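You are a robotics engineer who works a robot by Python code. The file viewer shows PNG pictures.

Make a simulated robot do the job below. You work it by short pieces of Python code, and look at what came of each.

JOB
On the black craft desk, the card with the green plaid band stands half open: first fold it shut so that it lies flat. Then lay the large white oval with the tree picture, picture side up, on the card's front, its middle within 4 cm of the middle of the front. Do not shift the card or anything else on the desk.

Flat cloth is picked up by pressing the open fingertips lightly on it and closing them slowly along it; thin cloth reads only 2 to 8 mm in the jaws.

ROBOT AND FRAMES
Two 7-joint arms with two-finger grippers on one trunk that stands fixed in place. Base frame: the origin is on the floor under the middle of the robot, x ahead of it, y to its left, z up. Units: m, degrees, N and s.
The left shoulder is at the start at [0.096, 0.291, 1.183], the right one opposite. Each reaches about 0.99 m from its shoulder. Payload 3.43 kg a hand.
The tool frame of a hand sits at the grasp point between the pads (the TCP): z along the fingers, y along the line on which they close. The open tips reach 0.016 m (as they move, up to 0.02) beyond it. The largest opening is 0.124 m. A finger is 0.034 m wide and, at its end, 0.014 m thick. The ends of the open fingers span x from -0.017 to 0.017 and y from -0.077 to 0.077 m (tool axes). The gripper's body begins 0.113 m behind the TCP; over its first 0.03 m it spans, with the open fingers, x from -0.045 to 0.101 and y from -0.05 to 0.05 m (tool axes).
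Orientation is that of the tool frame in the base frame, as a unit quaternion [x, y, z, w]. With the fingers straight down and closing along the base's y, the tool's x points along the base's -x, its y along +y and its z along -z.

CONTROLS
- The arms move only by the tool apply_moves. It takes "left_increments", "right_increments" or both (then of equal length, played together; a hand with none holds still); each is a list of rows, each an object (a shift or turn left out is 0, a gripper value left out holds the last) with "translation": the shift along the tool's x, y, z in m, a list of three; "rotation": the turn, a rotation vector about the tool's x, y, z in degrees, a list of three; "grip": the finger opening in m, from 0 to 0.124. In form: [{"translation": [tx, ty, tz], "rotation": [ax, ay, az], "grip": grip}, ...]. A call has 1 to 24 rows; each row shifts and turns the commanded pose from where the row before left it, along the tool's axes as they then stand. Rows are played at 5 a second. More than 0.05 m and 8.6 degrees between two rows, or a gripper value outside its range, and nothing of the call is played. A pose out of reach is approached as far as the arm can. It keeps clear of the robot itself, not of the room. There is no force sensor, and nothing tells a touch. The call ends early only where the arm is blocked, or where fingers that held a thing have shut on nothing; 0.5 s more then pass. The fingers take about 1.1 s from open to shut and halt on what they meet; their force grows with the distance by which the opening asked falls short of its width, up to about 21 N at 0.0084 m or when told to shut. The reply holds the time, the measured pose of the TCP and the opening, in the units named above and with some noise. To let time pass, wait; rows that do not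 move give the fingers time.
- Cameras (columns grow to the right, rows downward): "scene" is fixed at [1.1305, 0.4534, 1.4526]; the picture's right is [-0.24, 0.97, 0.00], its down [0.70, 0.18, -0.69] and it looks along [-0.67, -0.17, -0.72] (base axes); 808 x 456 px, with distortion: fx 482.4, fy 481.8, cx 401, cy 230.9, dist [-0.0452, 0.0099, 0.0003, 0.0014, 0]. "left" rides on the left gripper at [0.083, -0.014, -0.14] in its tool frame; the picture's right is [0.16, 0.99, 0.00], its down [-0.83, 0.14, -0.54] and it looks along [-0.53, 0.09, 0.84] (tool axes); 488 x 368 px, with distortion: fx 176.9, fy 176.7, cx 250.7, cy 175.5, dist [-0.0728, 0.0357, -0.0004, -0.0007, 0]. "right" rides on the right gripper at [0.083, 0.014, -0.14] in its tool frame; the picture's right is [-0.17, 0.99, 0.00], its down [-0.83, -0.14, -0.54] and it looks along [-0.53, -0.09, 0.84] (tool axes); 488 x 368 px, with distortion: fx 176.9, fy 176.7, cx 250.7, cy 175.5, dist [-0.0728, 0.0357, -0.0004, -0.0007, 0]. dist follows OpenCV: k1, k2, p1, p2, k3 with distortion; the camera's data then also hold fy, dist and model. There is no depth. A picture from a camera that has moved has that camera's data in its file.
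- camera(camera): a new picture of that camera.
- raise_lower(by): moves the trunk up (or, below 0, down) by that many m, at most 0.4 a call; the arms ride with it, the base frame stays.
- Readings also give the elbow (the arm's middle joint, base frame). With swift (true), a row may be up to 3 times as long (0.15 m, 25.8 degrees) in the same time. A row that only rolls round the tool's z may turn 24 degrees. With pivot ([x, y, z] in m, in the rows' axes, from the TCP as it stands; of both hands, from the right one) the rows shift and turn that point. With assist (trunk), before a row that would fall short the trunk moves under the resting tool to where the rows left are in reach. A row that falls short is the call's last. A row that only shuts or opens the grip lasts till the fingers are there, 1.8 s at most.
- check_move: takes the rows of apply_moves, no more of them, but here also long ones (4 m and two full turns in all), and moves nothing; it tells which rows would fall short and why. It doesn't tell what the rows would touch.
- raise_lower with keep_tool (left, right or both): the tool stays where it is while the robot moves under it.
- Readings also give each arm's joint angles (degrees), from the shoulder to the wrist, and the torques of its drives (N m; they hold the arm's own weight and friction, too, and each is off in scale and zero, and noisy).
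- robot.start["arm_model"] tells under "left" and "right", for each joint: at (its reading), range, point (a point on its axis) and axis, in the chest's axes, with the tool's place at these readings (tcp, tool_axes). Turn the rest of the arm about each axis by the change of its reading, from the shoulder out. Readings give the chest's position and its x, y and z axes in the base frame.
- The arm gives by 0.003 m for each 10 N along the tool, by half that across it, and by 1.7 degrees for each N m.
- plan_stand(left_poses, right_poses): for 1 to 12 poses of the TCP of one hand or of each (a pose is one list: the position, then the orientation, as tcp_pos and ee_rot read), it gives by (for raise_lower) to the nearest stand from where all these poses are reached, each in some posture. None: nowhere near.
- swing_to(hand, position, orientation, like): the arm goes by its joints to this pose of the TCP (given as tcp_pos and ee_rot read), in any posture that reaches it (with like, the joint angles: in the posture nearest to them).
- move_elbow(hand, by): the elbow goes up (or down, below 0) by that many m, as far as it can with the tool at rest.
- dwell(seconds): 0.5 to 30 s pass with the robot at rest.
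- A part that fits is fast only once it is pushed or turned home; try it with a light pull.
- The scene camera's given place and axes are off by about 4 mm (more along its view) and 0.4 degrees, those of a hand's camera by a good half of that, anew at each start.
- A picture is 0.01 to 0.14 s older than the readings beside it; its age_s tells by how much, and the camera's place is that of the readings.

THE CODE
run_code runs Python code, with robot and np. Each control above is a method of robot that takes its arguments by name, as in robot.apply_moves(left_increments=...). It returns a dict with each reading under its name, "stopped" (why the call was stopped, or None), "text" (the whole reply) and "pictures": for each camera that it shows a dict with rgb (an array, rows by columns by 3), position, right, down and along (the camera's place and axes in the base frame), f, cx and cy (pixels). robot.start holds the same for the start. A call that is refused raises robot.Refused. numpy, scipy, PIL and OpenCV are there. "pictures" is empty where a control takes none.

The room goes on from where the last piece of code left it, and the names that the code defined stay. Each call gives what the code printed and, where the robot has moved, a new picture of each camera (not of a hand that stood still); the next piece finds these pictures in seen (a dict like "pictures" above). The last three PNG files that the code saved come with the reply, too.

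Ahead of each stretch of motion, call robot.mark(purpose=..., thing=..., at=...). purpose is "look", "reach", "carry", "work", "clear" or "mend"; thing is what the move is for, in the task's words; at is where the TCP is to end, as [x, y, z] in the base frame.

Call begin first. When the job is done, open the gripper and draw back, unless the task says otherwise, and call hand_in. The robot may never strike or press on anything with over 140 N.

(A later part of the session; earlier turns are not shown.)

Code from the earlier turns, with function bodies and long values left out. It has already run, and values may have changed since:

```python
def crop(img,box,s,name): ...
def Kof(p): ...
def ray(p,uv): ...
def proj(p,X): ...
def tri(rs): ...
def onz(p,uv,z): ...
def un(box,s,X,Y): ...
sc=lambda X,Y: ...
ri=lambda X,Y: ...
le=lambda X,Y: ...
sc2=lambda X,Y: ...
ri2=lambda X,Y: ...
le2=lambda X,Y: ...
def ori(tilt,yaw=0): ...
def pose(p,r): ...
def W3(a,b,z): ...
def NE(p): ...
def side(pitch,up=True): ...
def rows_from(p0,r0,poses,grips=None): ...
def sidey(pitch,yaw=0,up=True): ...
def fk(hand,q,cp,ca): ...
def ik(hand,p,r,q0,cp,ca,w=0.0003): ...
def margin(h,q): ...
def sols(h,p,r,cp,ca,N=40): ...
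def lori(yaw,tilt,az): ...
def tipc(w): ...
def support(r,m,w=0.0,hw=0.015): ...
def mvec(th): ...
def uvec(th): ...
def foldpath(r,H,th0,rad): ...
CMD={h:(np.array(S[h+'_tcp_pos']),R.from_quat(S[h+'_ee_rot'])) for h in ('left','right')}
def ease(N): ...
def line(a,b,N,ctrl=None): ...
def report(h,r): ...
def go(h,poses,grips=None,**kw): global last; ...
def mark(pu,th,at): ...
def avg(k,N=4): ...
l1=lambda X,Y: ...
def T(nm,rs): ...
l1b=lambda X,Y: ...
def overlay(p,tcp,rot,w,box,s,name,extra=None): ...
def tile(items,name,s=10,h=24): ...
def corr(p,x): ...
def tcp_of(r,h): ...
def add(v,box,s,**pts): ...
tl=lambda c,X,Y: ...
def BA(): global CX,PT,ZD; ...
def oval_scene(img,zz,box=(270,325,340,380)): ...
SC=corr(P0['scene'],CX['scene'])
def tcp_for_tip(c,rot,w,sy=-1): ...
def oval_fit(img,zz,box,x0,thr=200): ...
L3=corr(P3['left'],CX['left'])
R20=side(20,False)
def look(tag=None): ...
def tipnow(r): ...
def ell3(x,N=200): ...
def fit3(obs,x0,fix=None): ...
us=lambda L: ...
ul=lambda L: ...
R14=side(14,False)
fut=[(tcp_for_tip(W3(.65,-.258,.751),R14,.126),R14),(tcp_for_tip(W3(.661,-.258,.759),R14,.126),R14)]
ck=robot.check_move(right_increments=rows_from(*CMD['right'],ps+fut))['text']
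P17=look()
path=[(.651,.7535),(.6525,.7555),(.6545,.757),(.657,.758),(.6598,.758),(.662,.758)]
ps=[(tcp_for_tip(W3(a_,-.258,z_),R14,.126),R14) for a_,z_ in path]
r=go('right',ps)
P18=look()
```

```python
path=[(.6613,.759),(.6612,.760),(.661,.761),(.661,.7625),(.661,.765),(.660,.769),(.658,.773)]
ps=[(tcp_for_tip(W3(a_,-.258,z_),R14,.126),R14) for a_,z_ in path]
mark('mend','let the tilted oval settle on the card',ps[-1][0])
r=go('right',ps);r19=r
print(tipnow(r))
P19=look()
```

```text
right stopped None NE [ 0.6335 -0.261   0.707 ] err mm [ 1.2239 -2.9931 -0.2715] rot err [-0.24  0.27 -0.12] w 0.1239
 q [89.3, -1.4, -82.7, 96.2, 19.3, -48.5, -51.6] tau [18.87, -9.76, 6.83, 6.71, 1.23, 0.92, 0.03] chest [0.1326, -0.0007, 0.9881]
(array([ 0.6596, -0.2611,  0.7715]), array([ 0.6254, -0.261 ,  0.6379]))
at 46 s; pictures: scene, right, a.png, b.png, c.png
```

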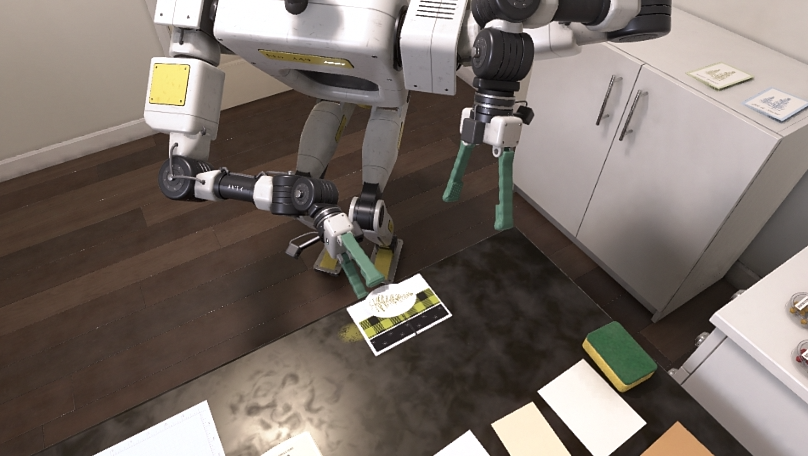

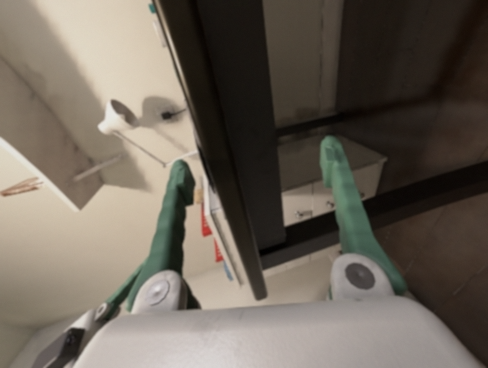

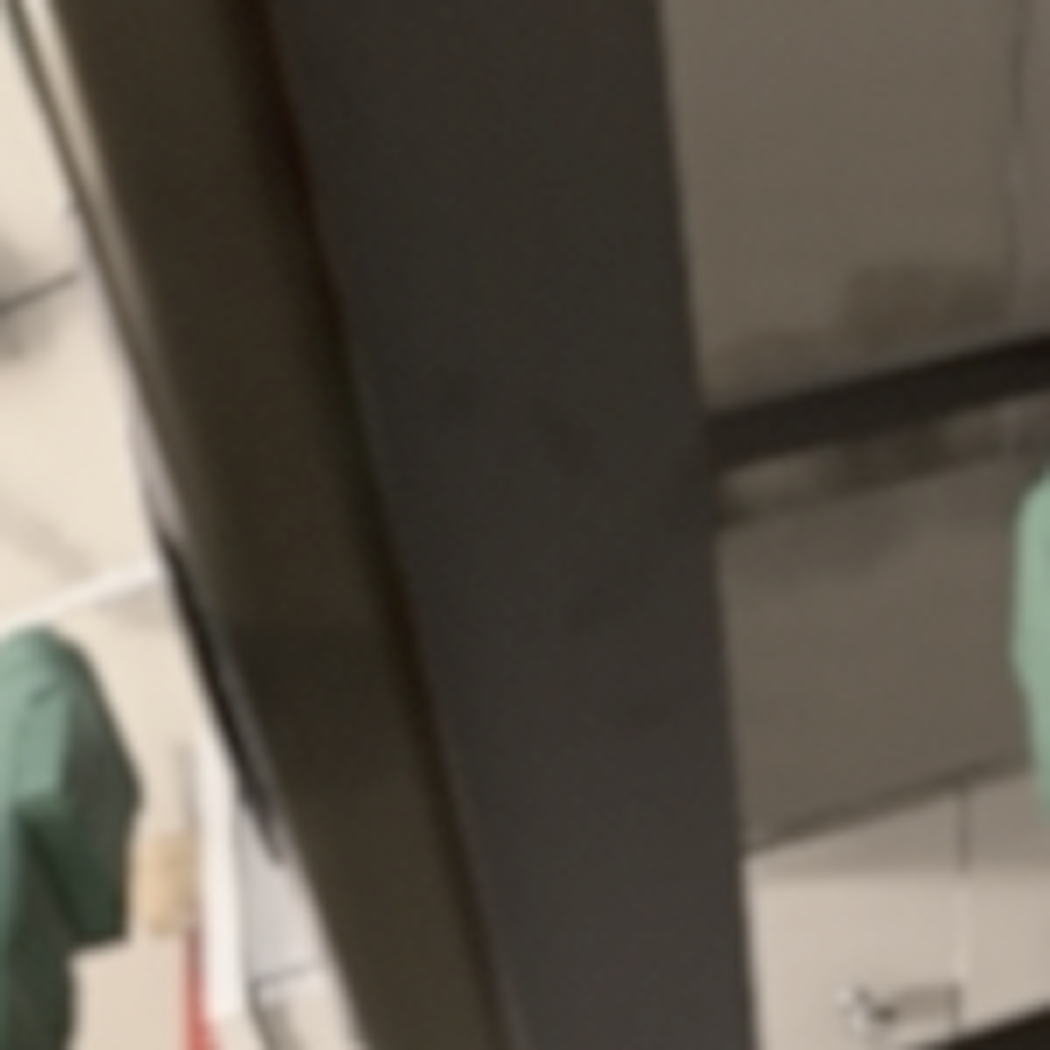

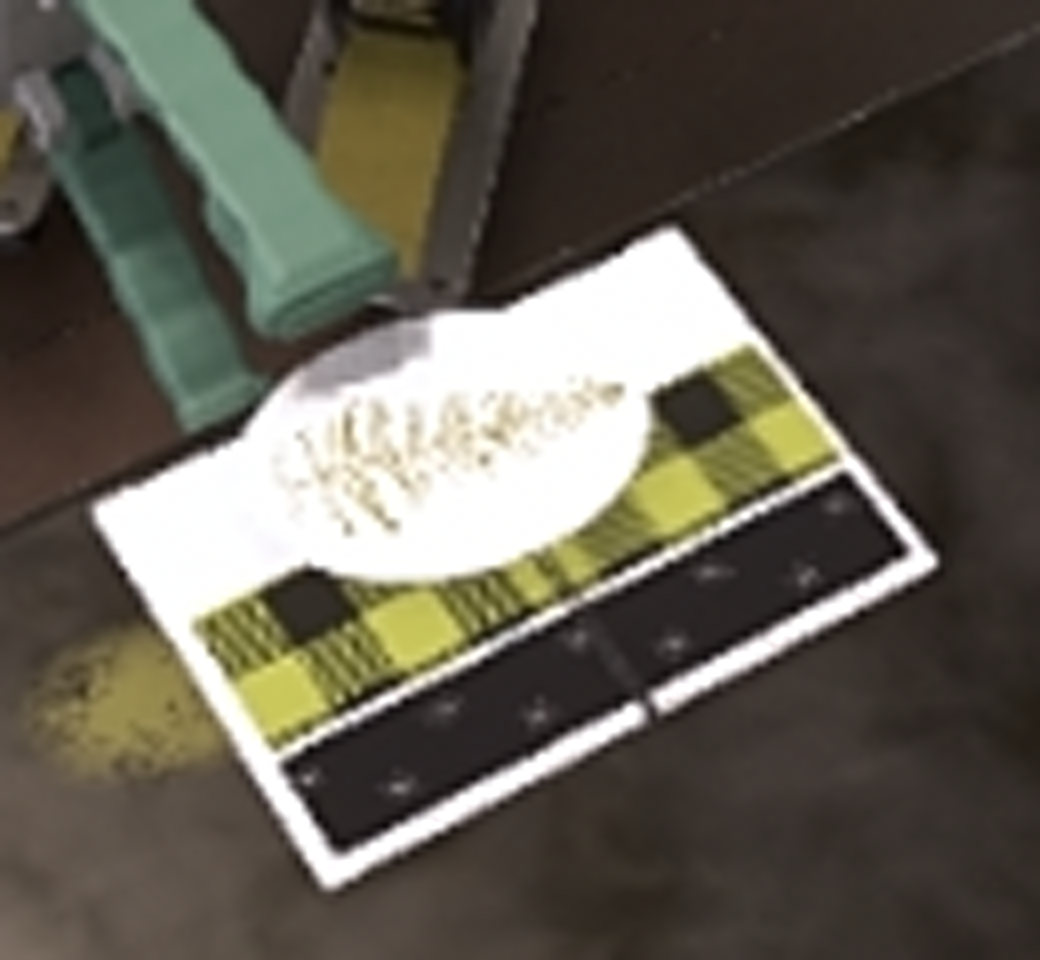

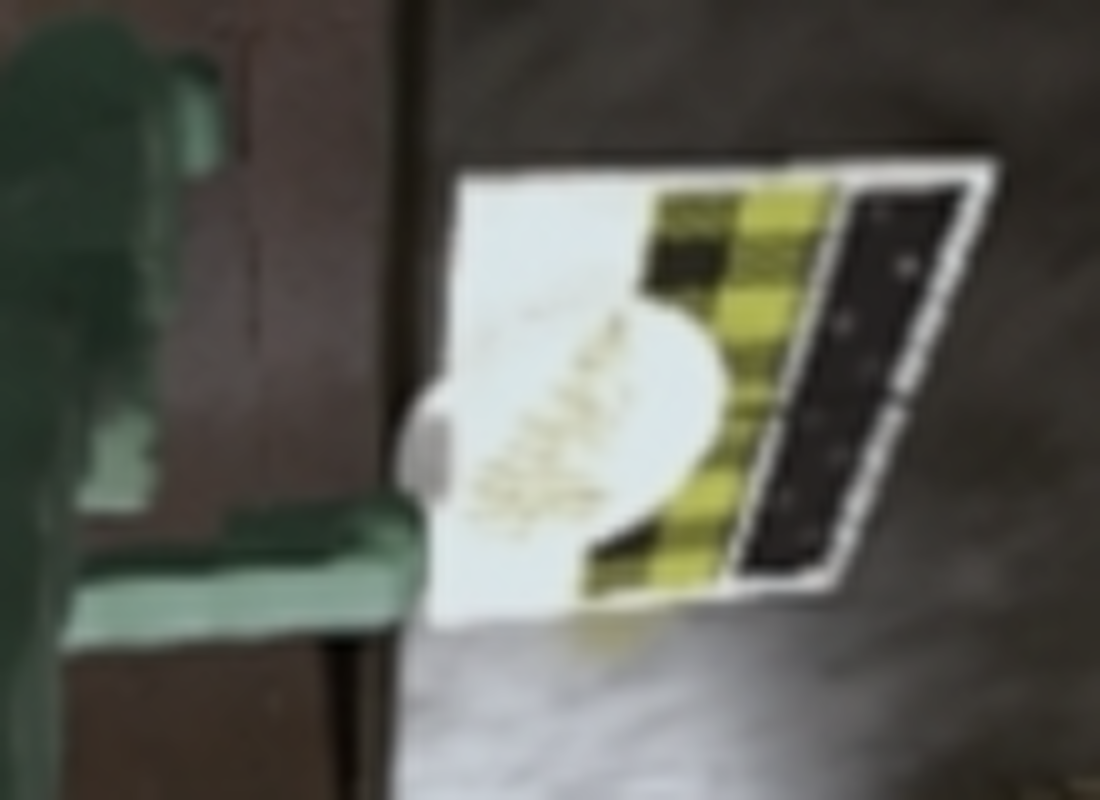

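```python
so=(SC,us([(245,430),(285,375),(350,328),(430,310),(490,310),(650,415),(622,478),(560,532),(490,565),(410,582),(340,576)]))
x19=fit3([so],[.693,-.25,.753,1.3,0],{2:.753,4:0})
cc=np.array([NE(onz(SC,u,.752)) for u in us([(91,507),(675,224),(939,563),(329,892)])])
c0_=np.array([NE(onz(SC,u,.752)) for u in us([(85,499),(670,217),(933,553),(324,883)])])
dist=np.linalg.norm(x19[:2]-cc.mean(0)[:2])
print('card middle',cc.mean(0),'shift',cc.mean(0)-c0_.mean(0),'oval off by',dist)
if dist<.034:
    out=W3(.545,-.33,.765)
    ps=line(CMD['right'],(out,R14),8,ctrl=CMD['right'][0]+W3(-.05,-.01,.03))
    ck=robot.check_move(right_increments=rows_from(*CMD['right'],ps))['text'];print(ck)
    if 'every row' in ck:
        mark('clear','the oval on the card',out)
        r=go('right',ps)
        P20=look()
        crop(P20['right']['rgb'],(190,120,290,240),9,'a.png')
```

```text
centre [ 0.692 -0.251  0.753] turn 79.40223425348495 tilt -1.5596108652357298e-05 rms 0.4503583722840994
card middle [ 0.7211 -0.2498  0.752 ] shift [ 0.0025 -0.0001  0.    ] oval off by 0.029081833065912527
every row is in reach
right stopped None NE [ 0.5462 -0.3306  0.7662] err mm [ 1.24   -0.5724  1.2   ] rot err [-0.24  0.02  0.01] w 0.1239
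 q [89.7, 13.8, -74.5, 118.0, 7.4, -56.5, -45.2] tau [17.54, -5.64, 7.22, 5.1, 1.23, 1.01, 0.14] chest [0.1326, -0.0008, 0.9881]
at 48 s; pictures: scene, right, b.png, c.png, a.png
```

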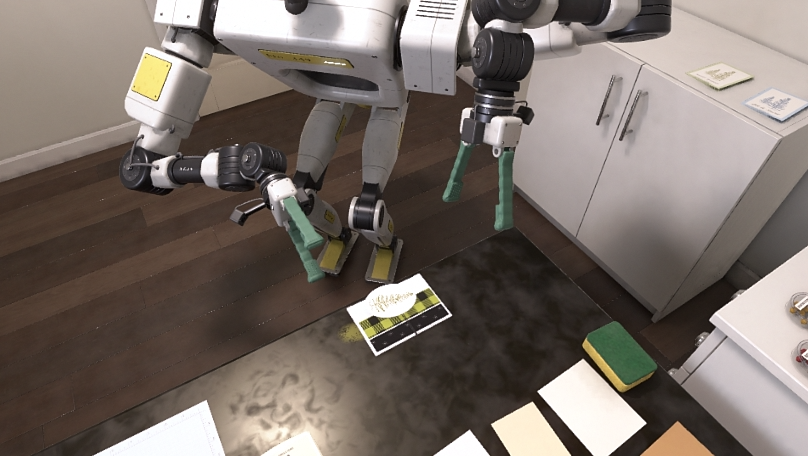

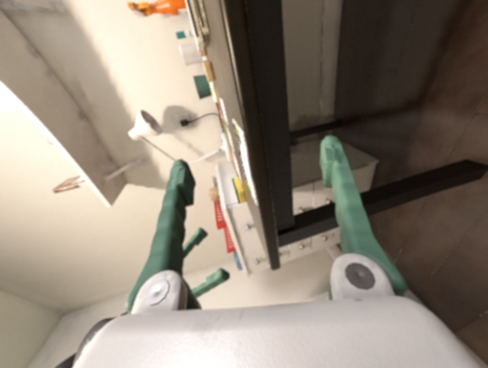

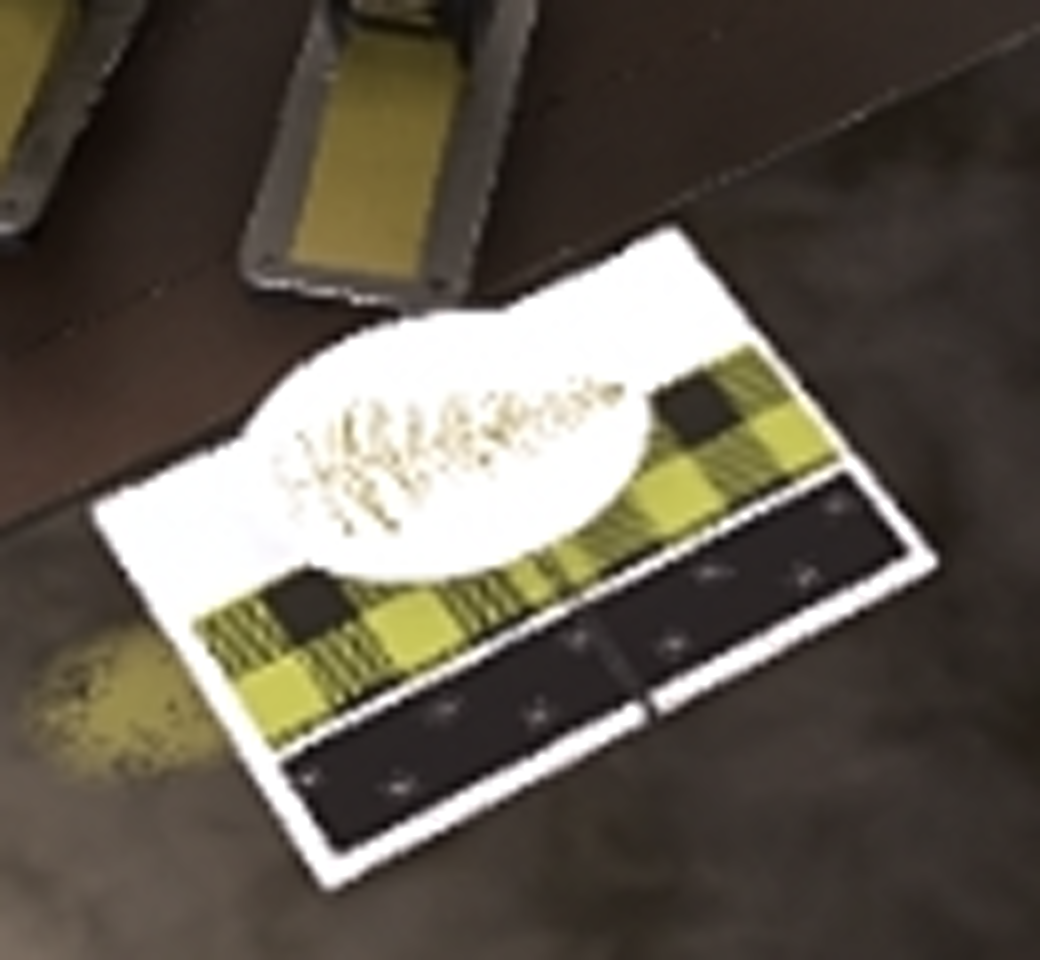

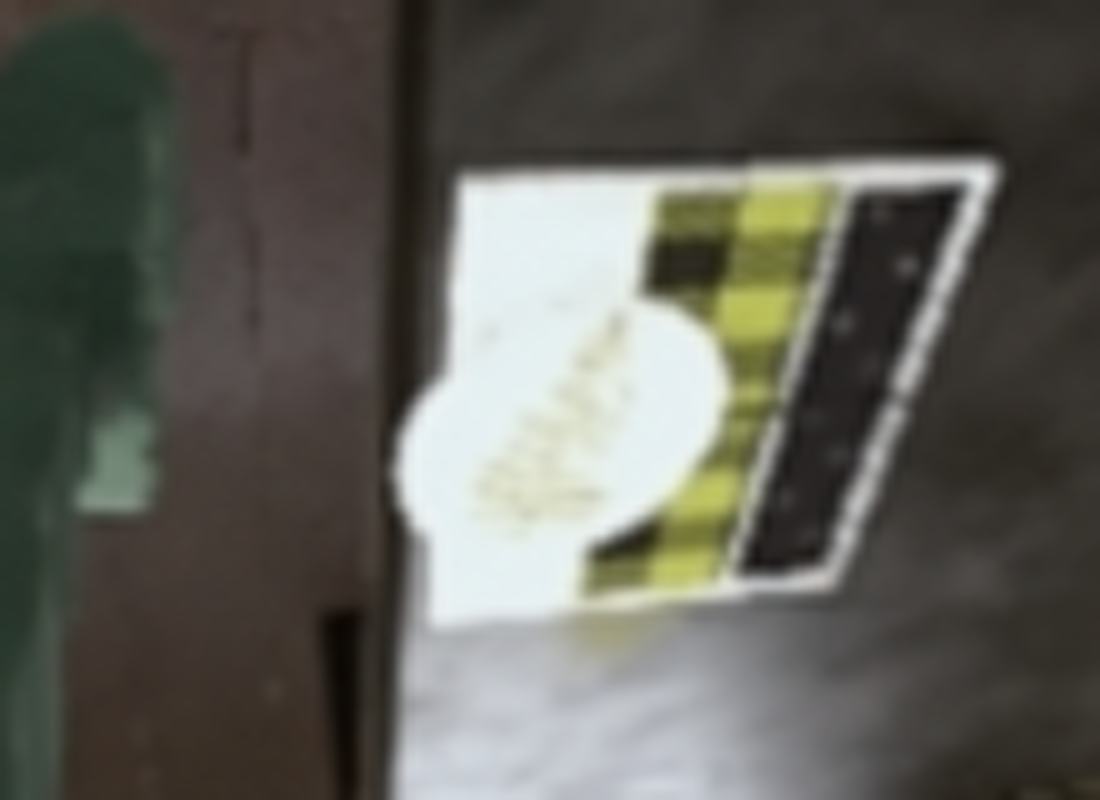

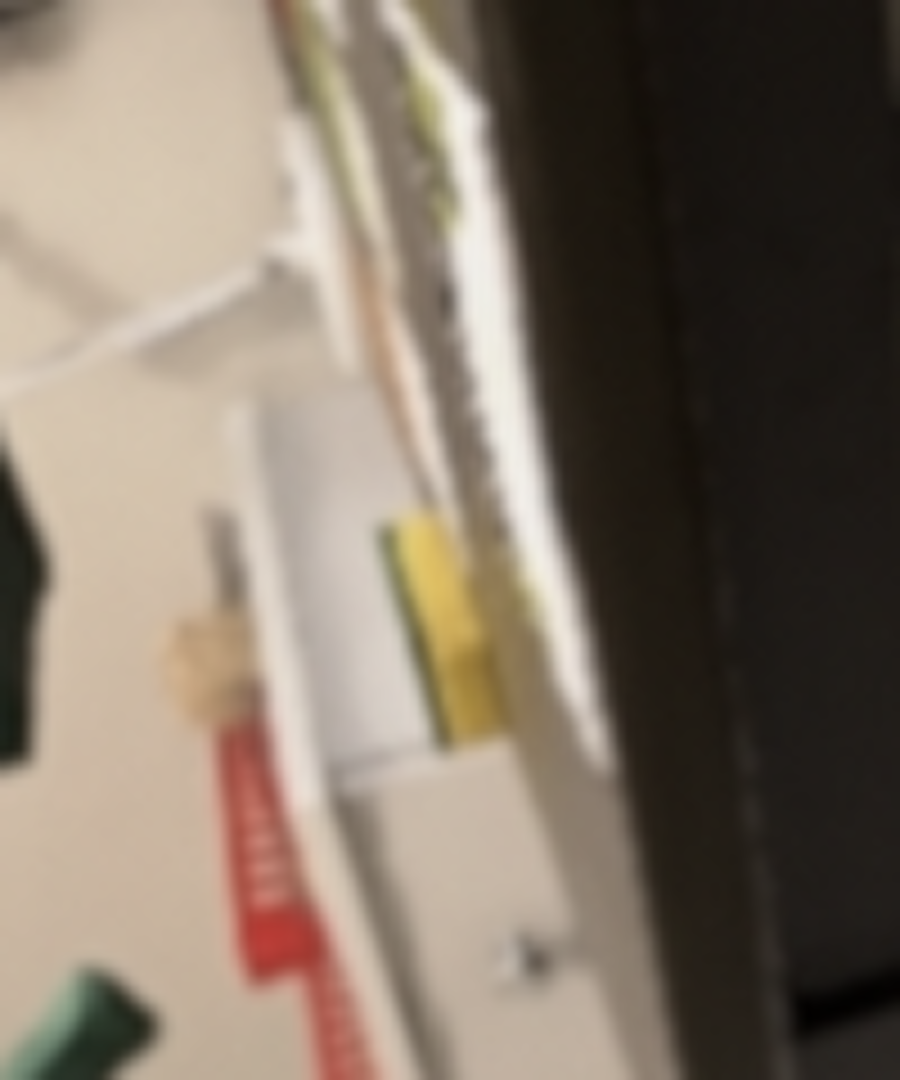

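Request:
hand_in()

```text
Handed in.
```

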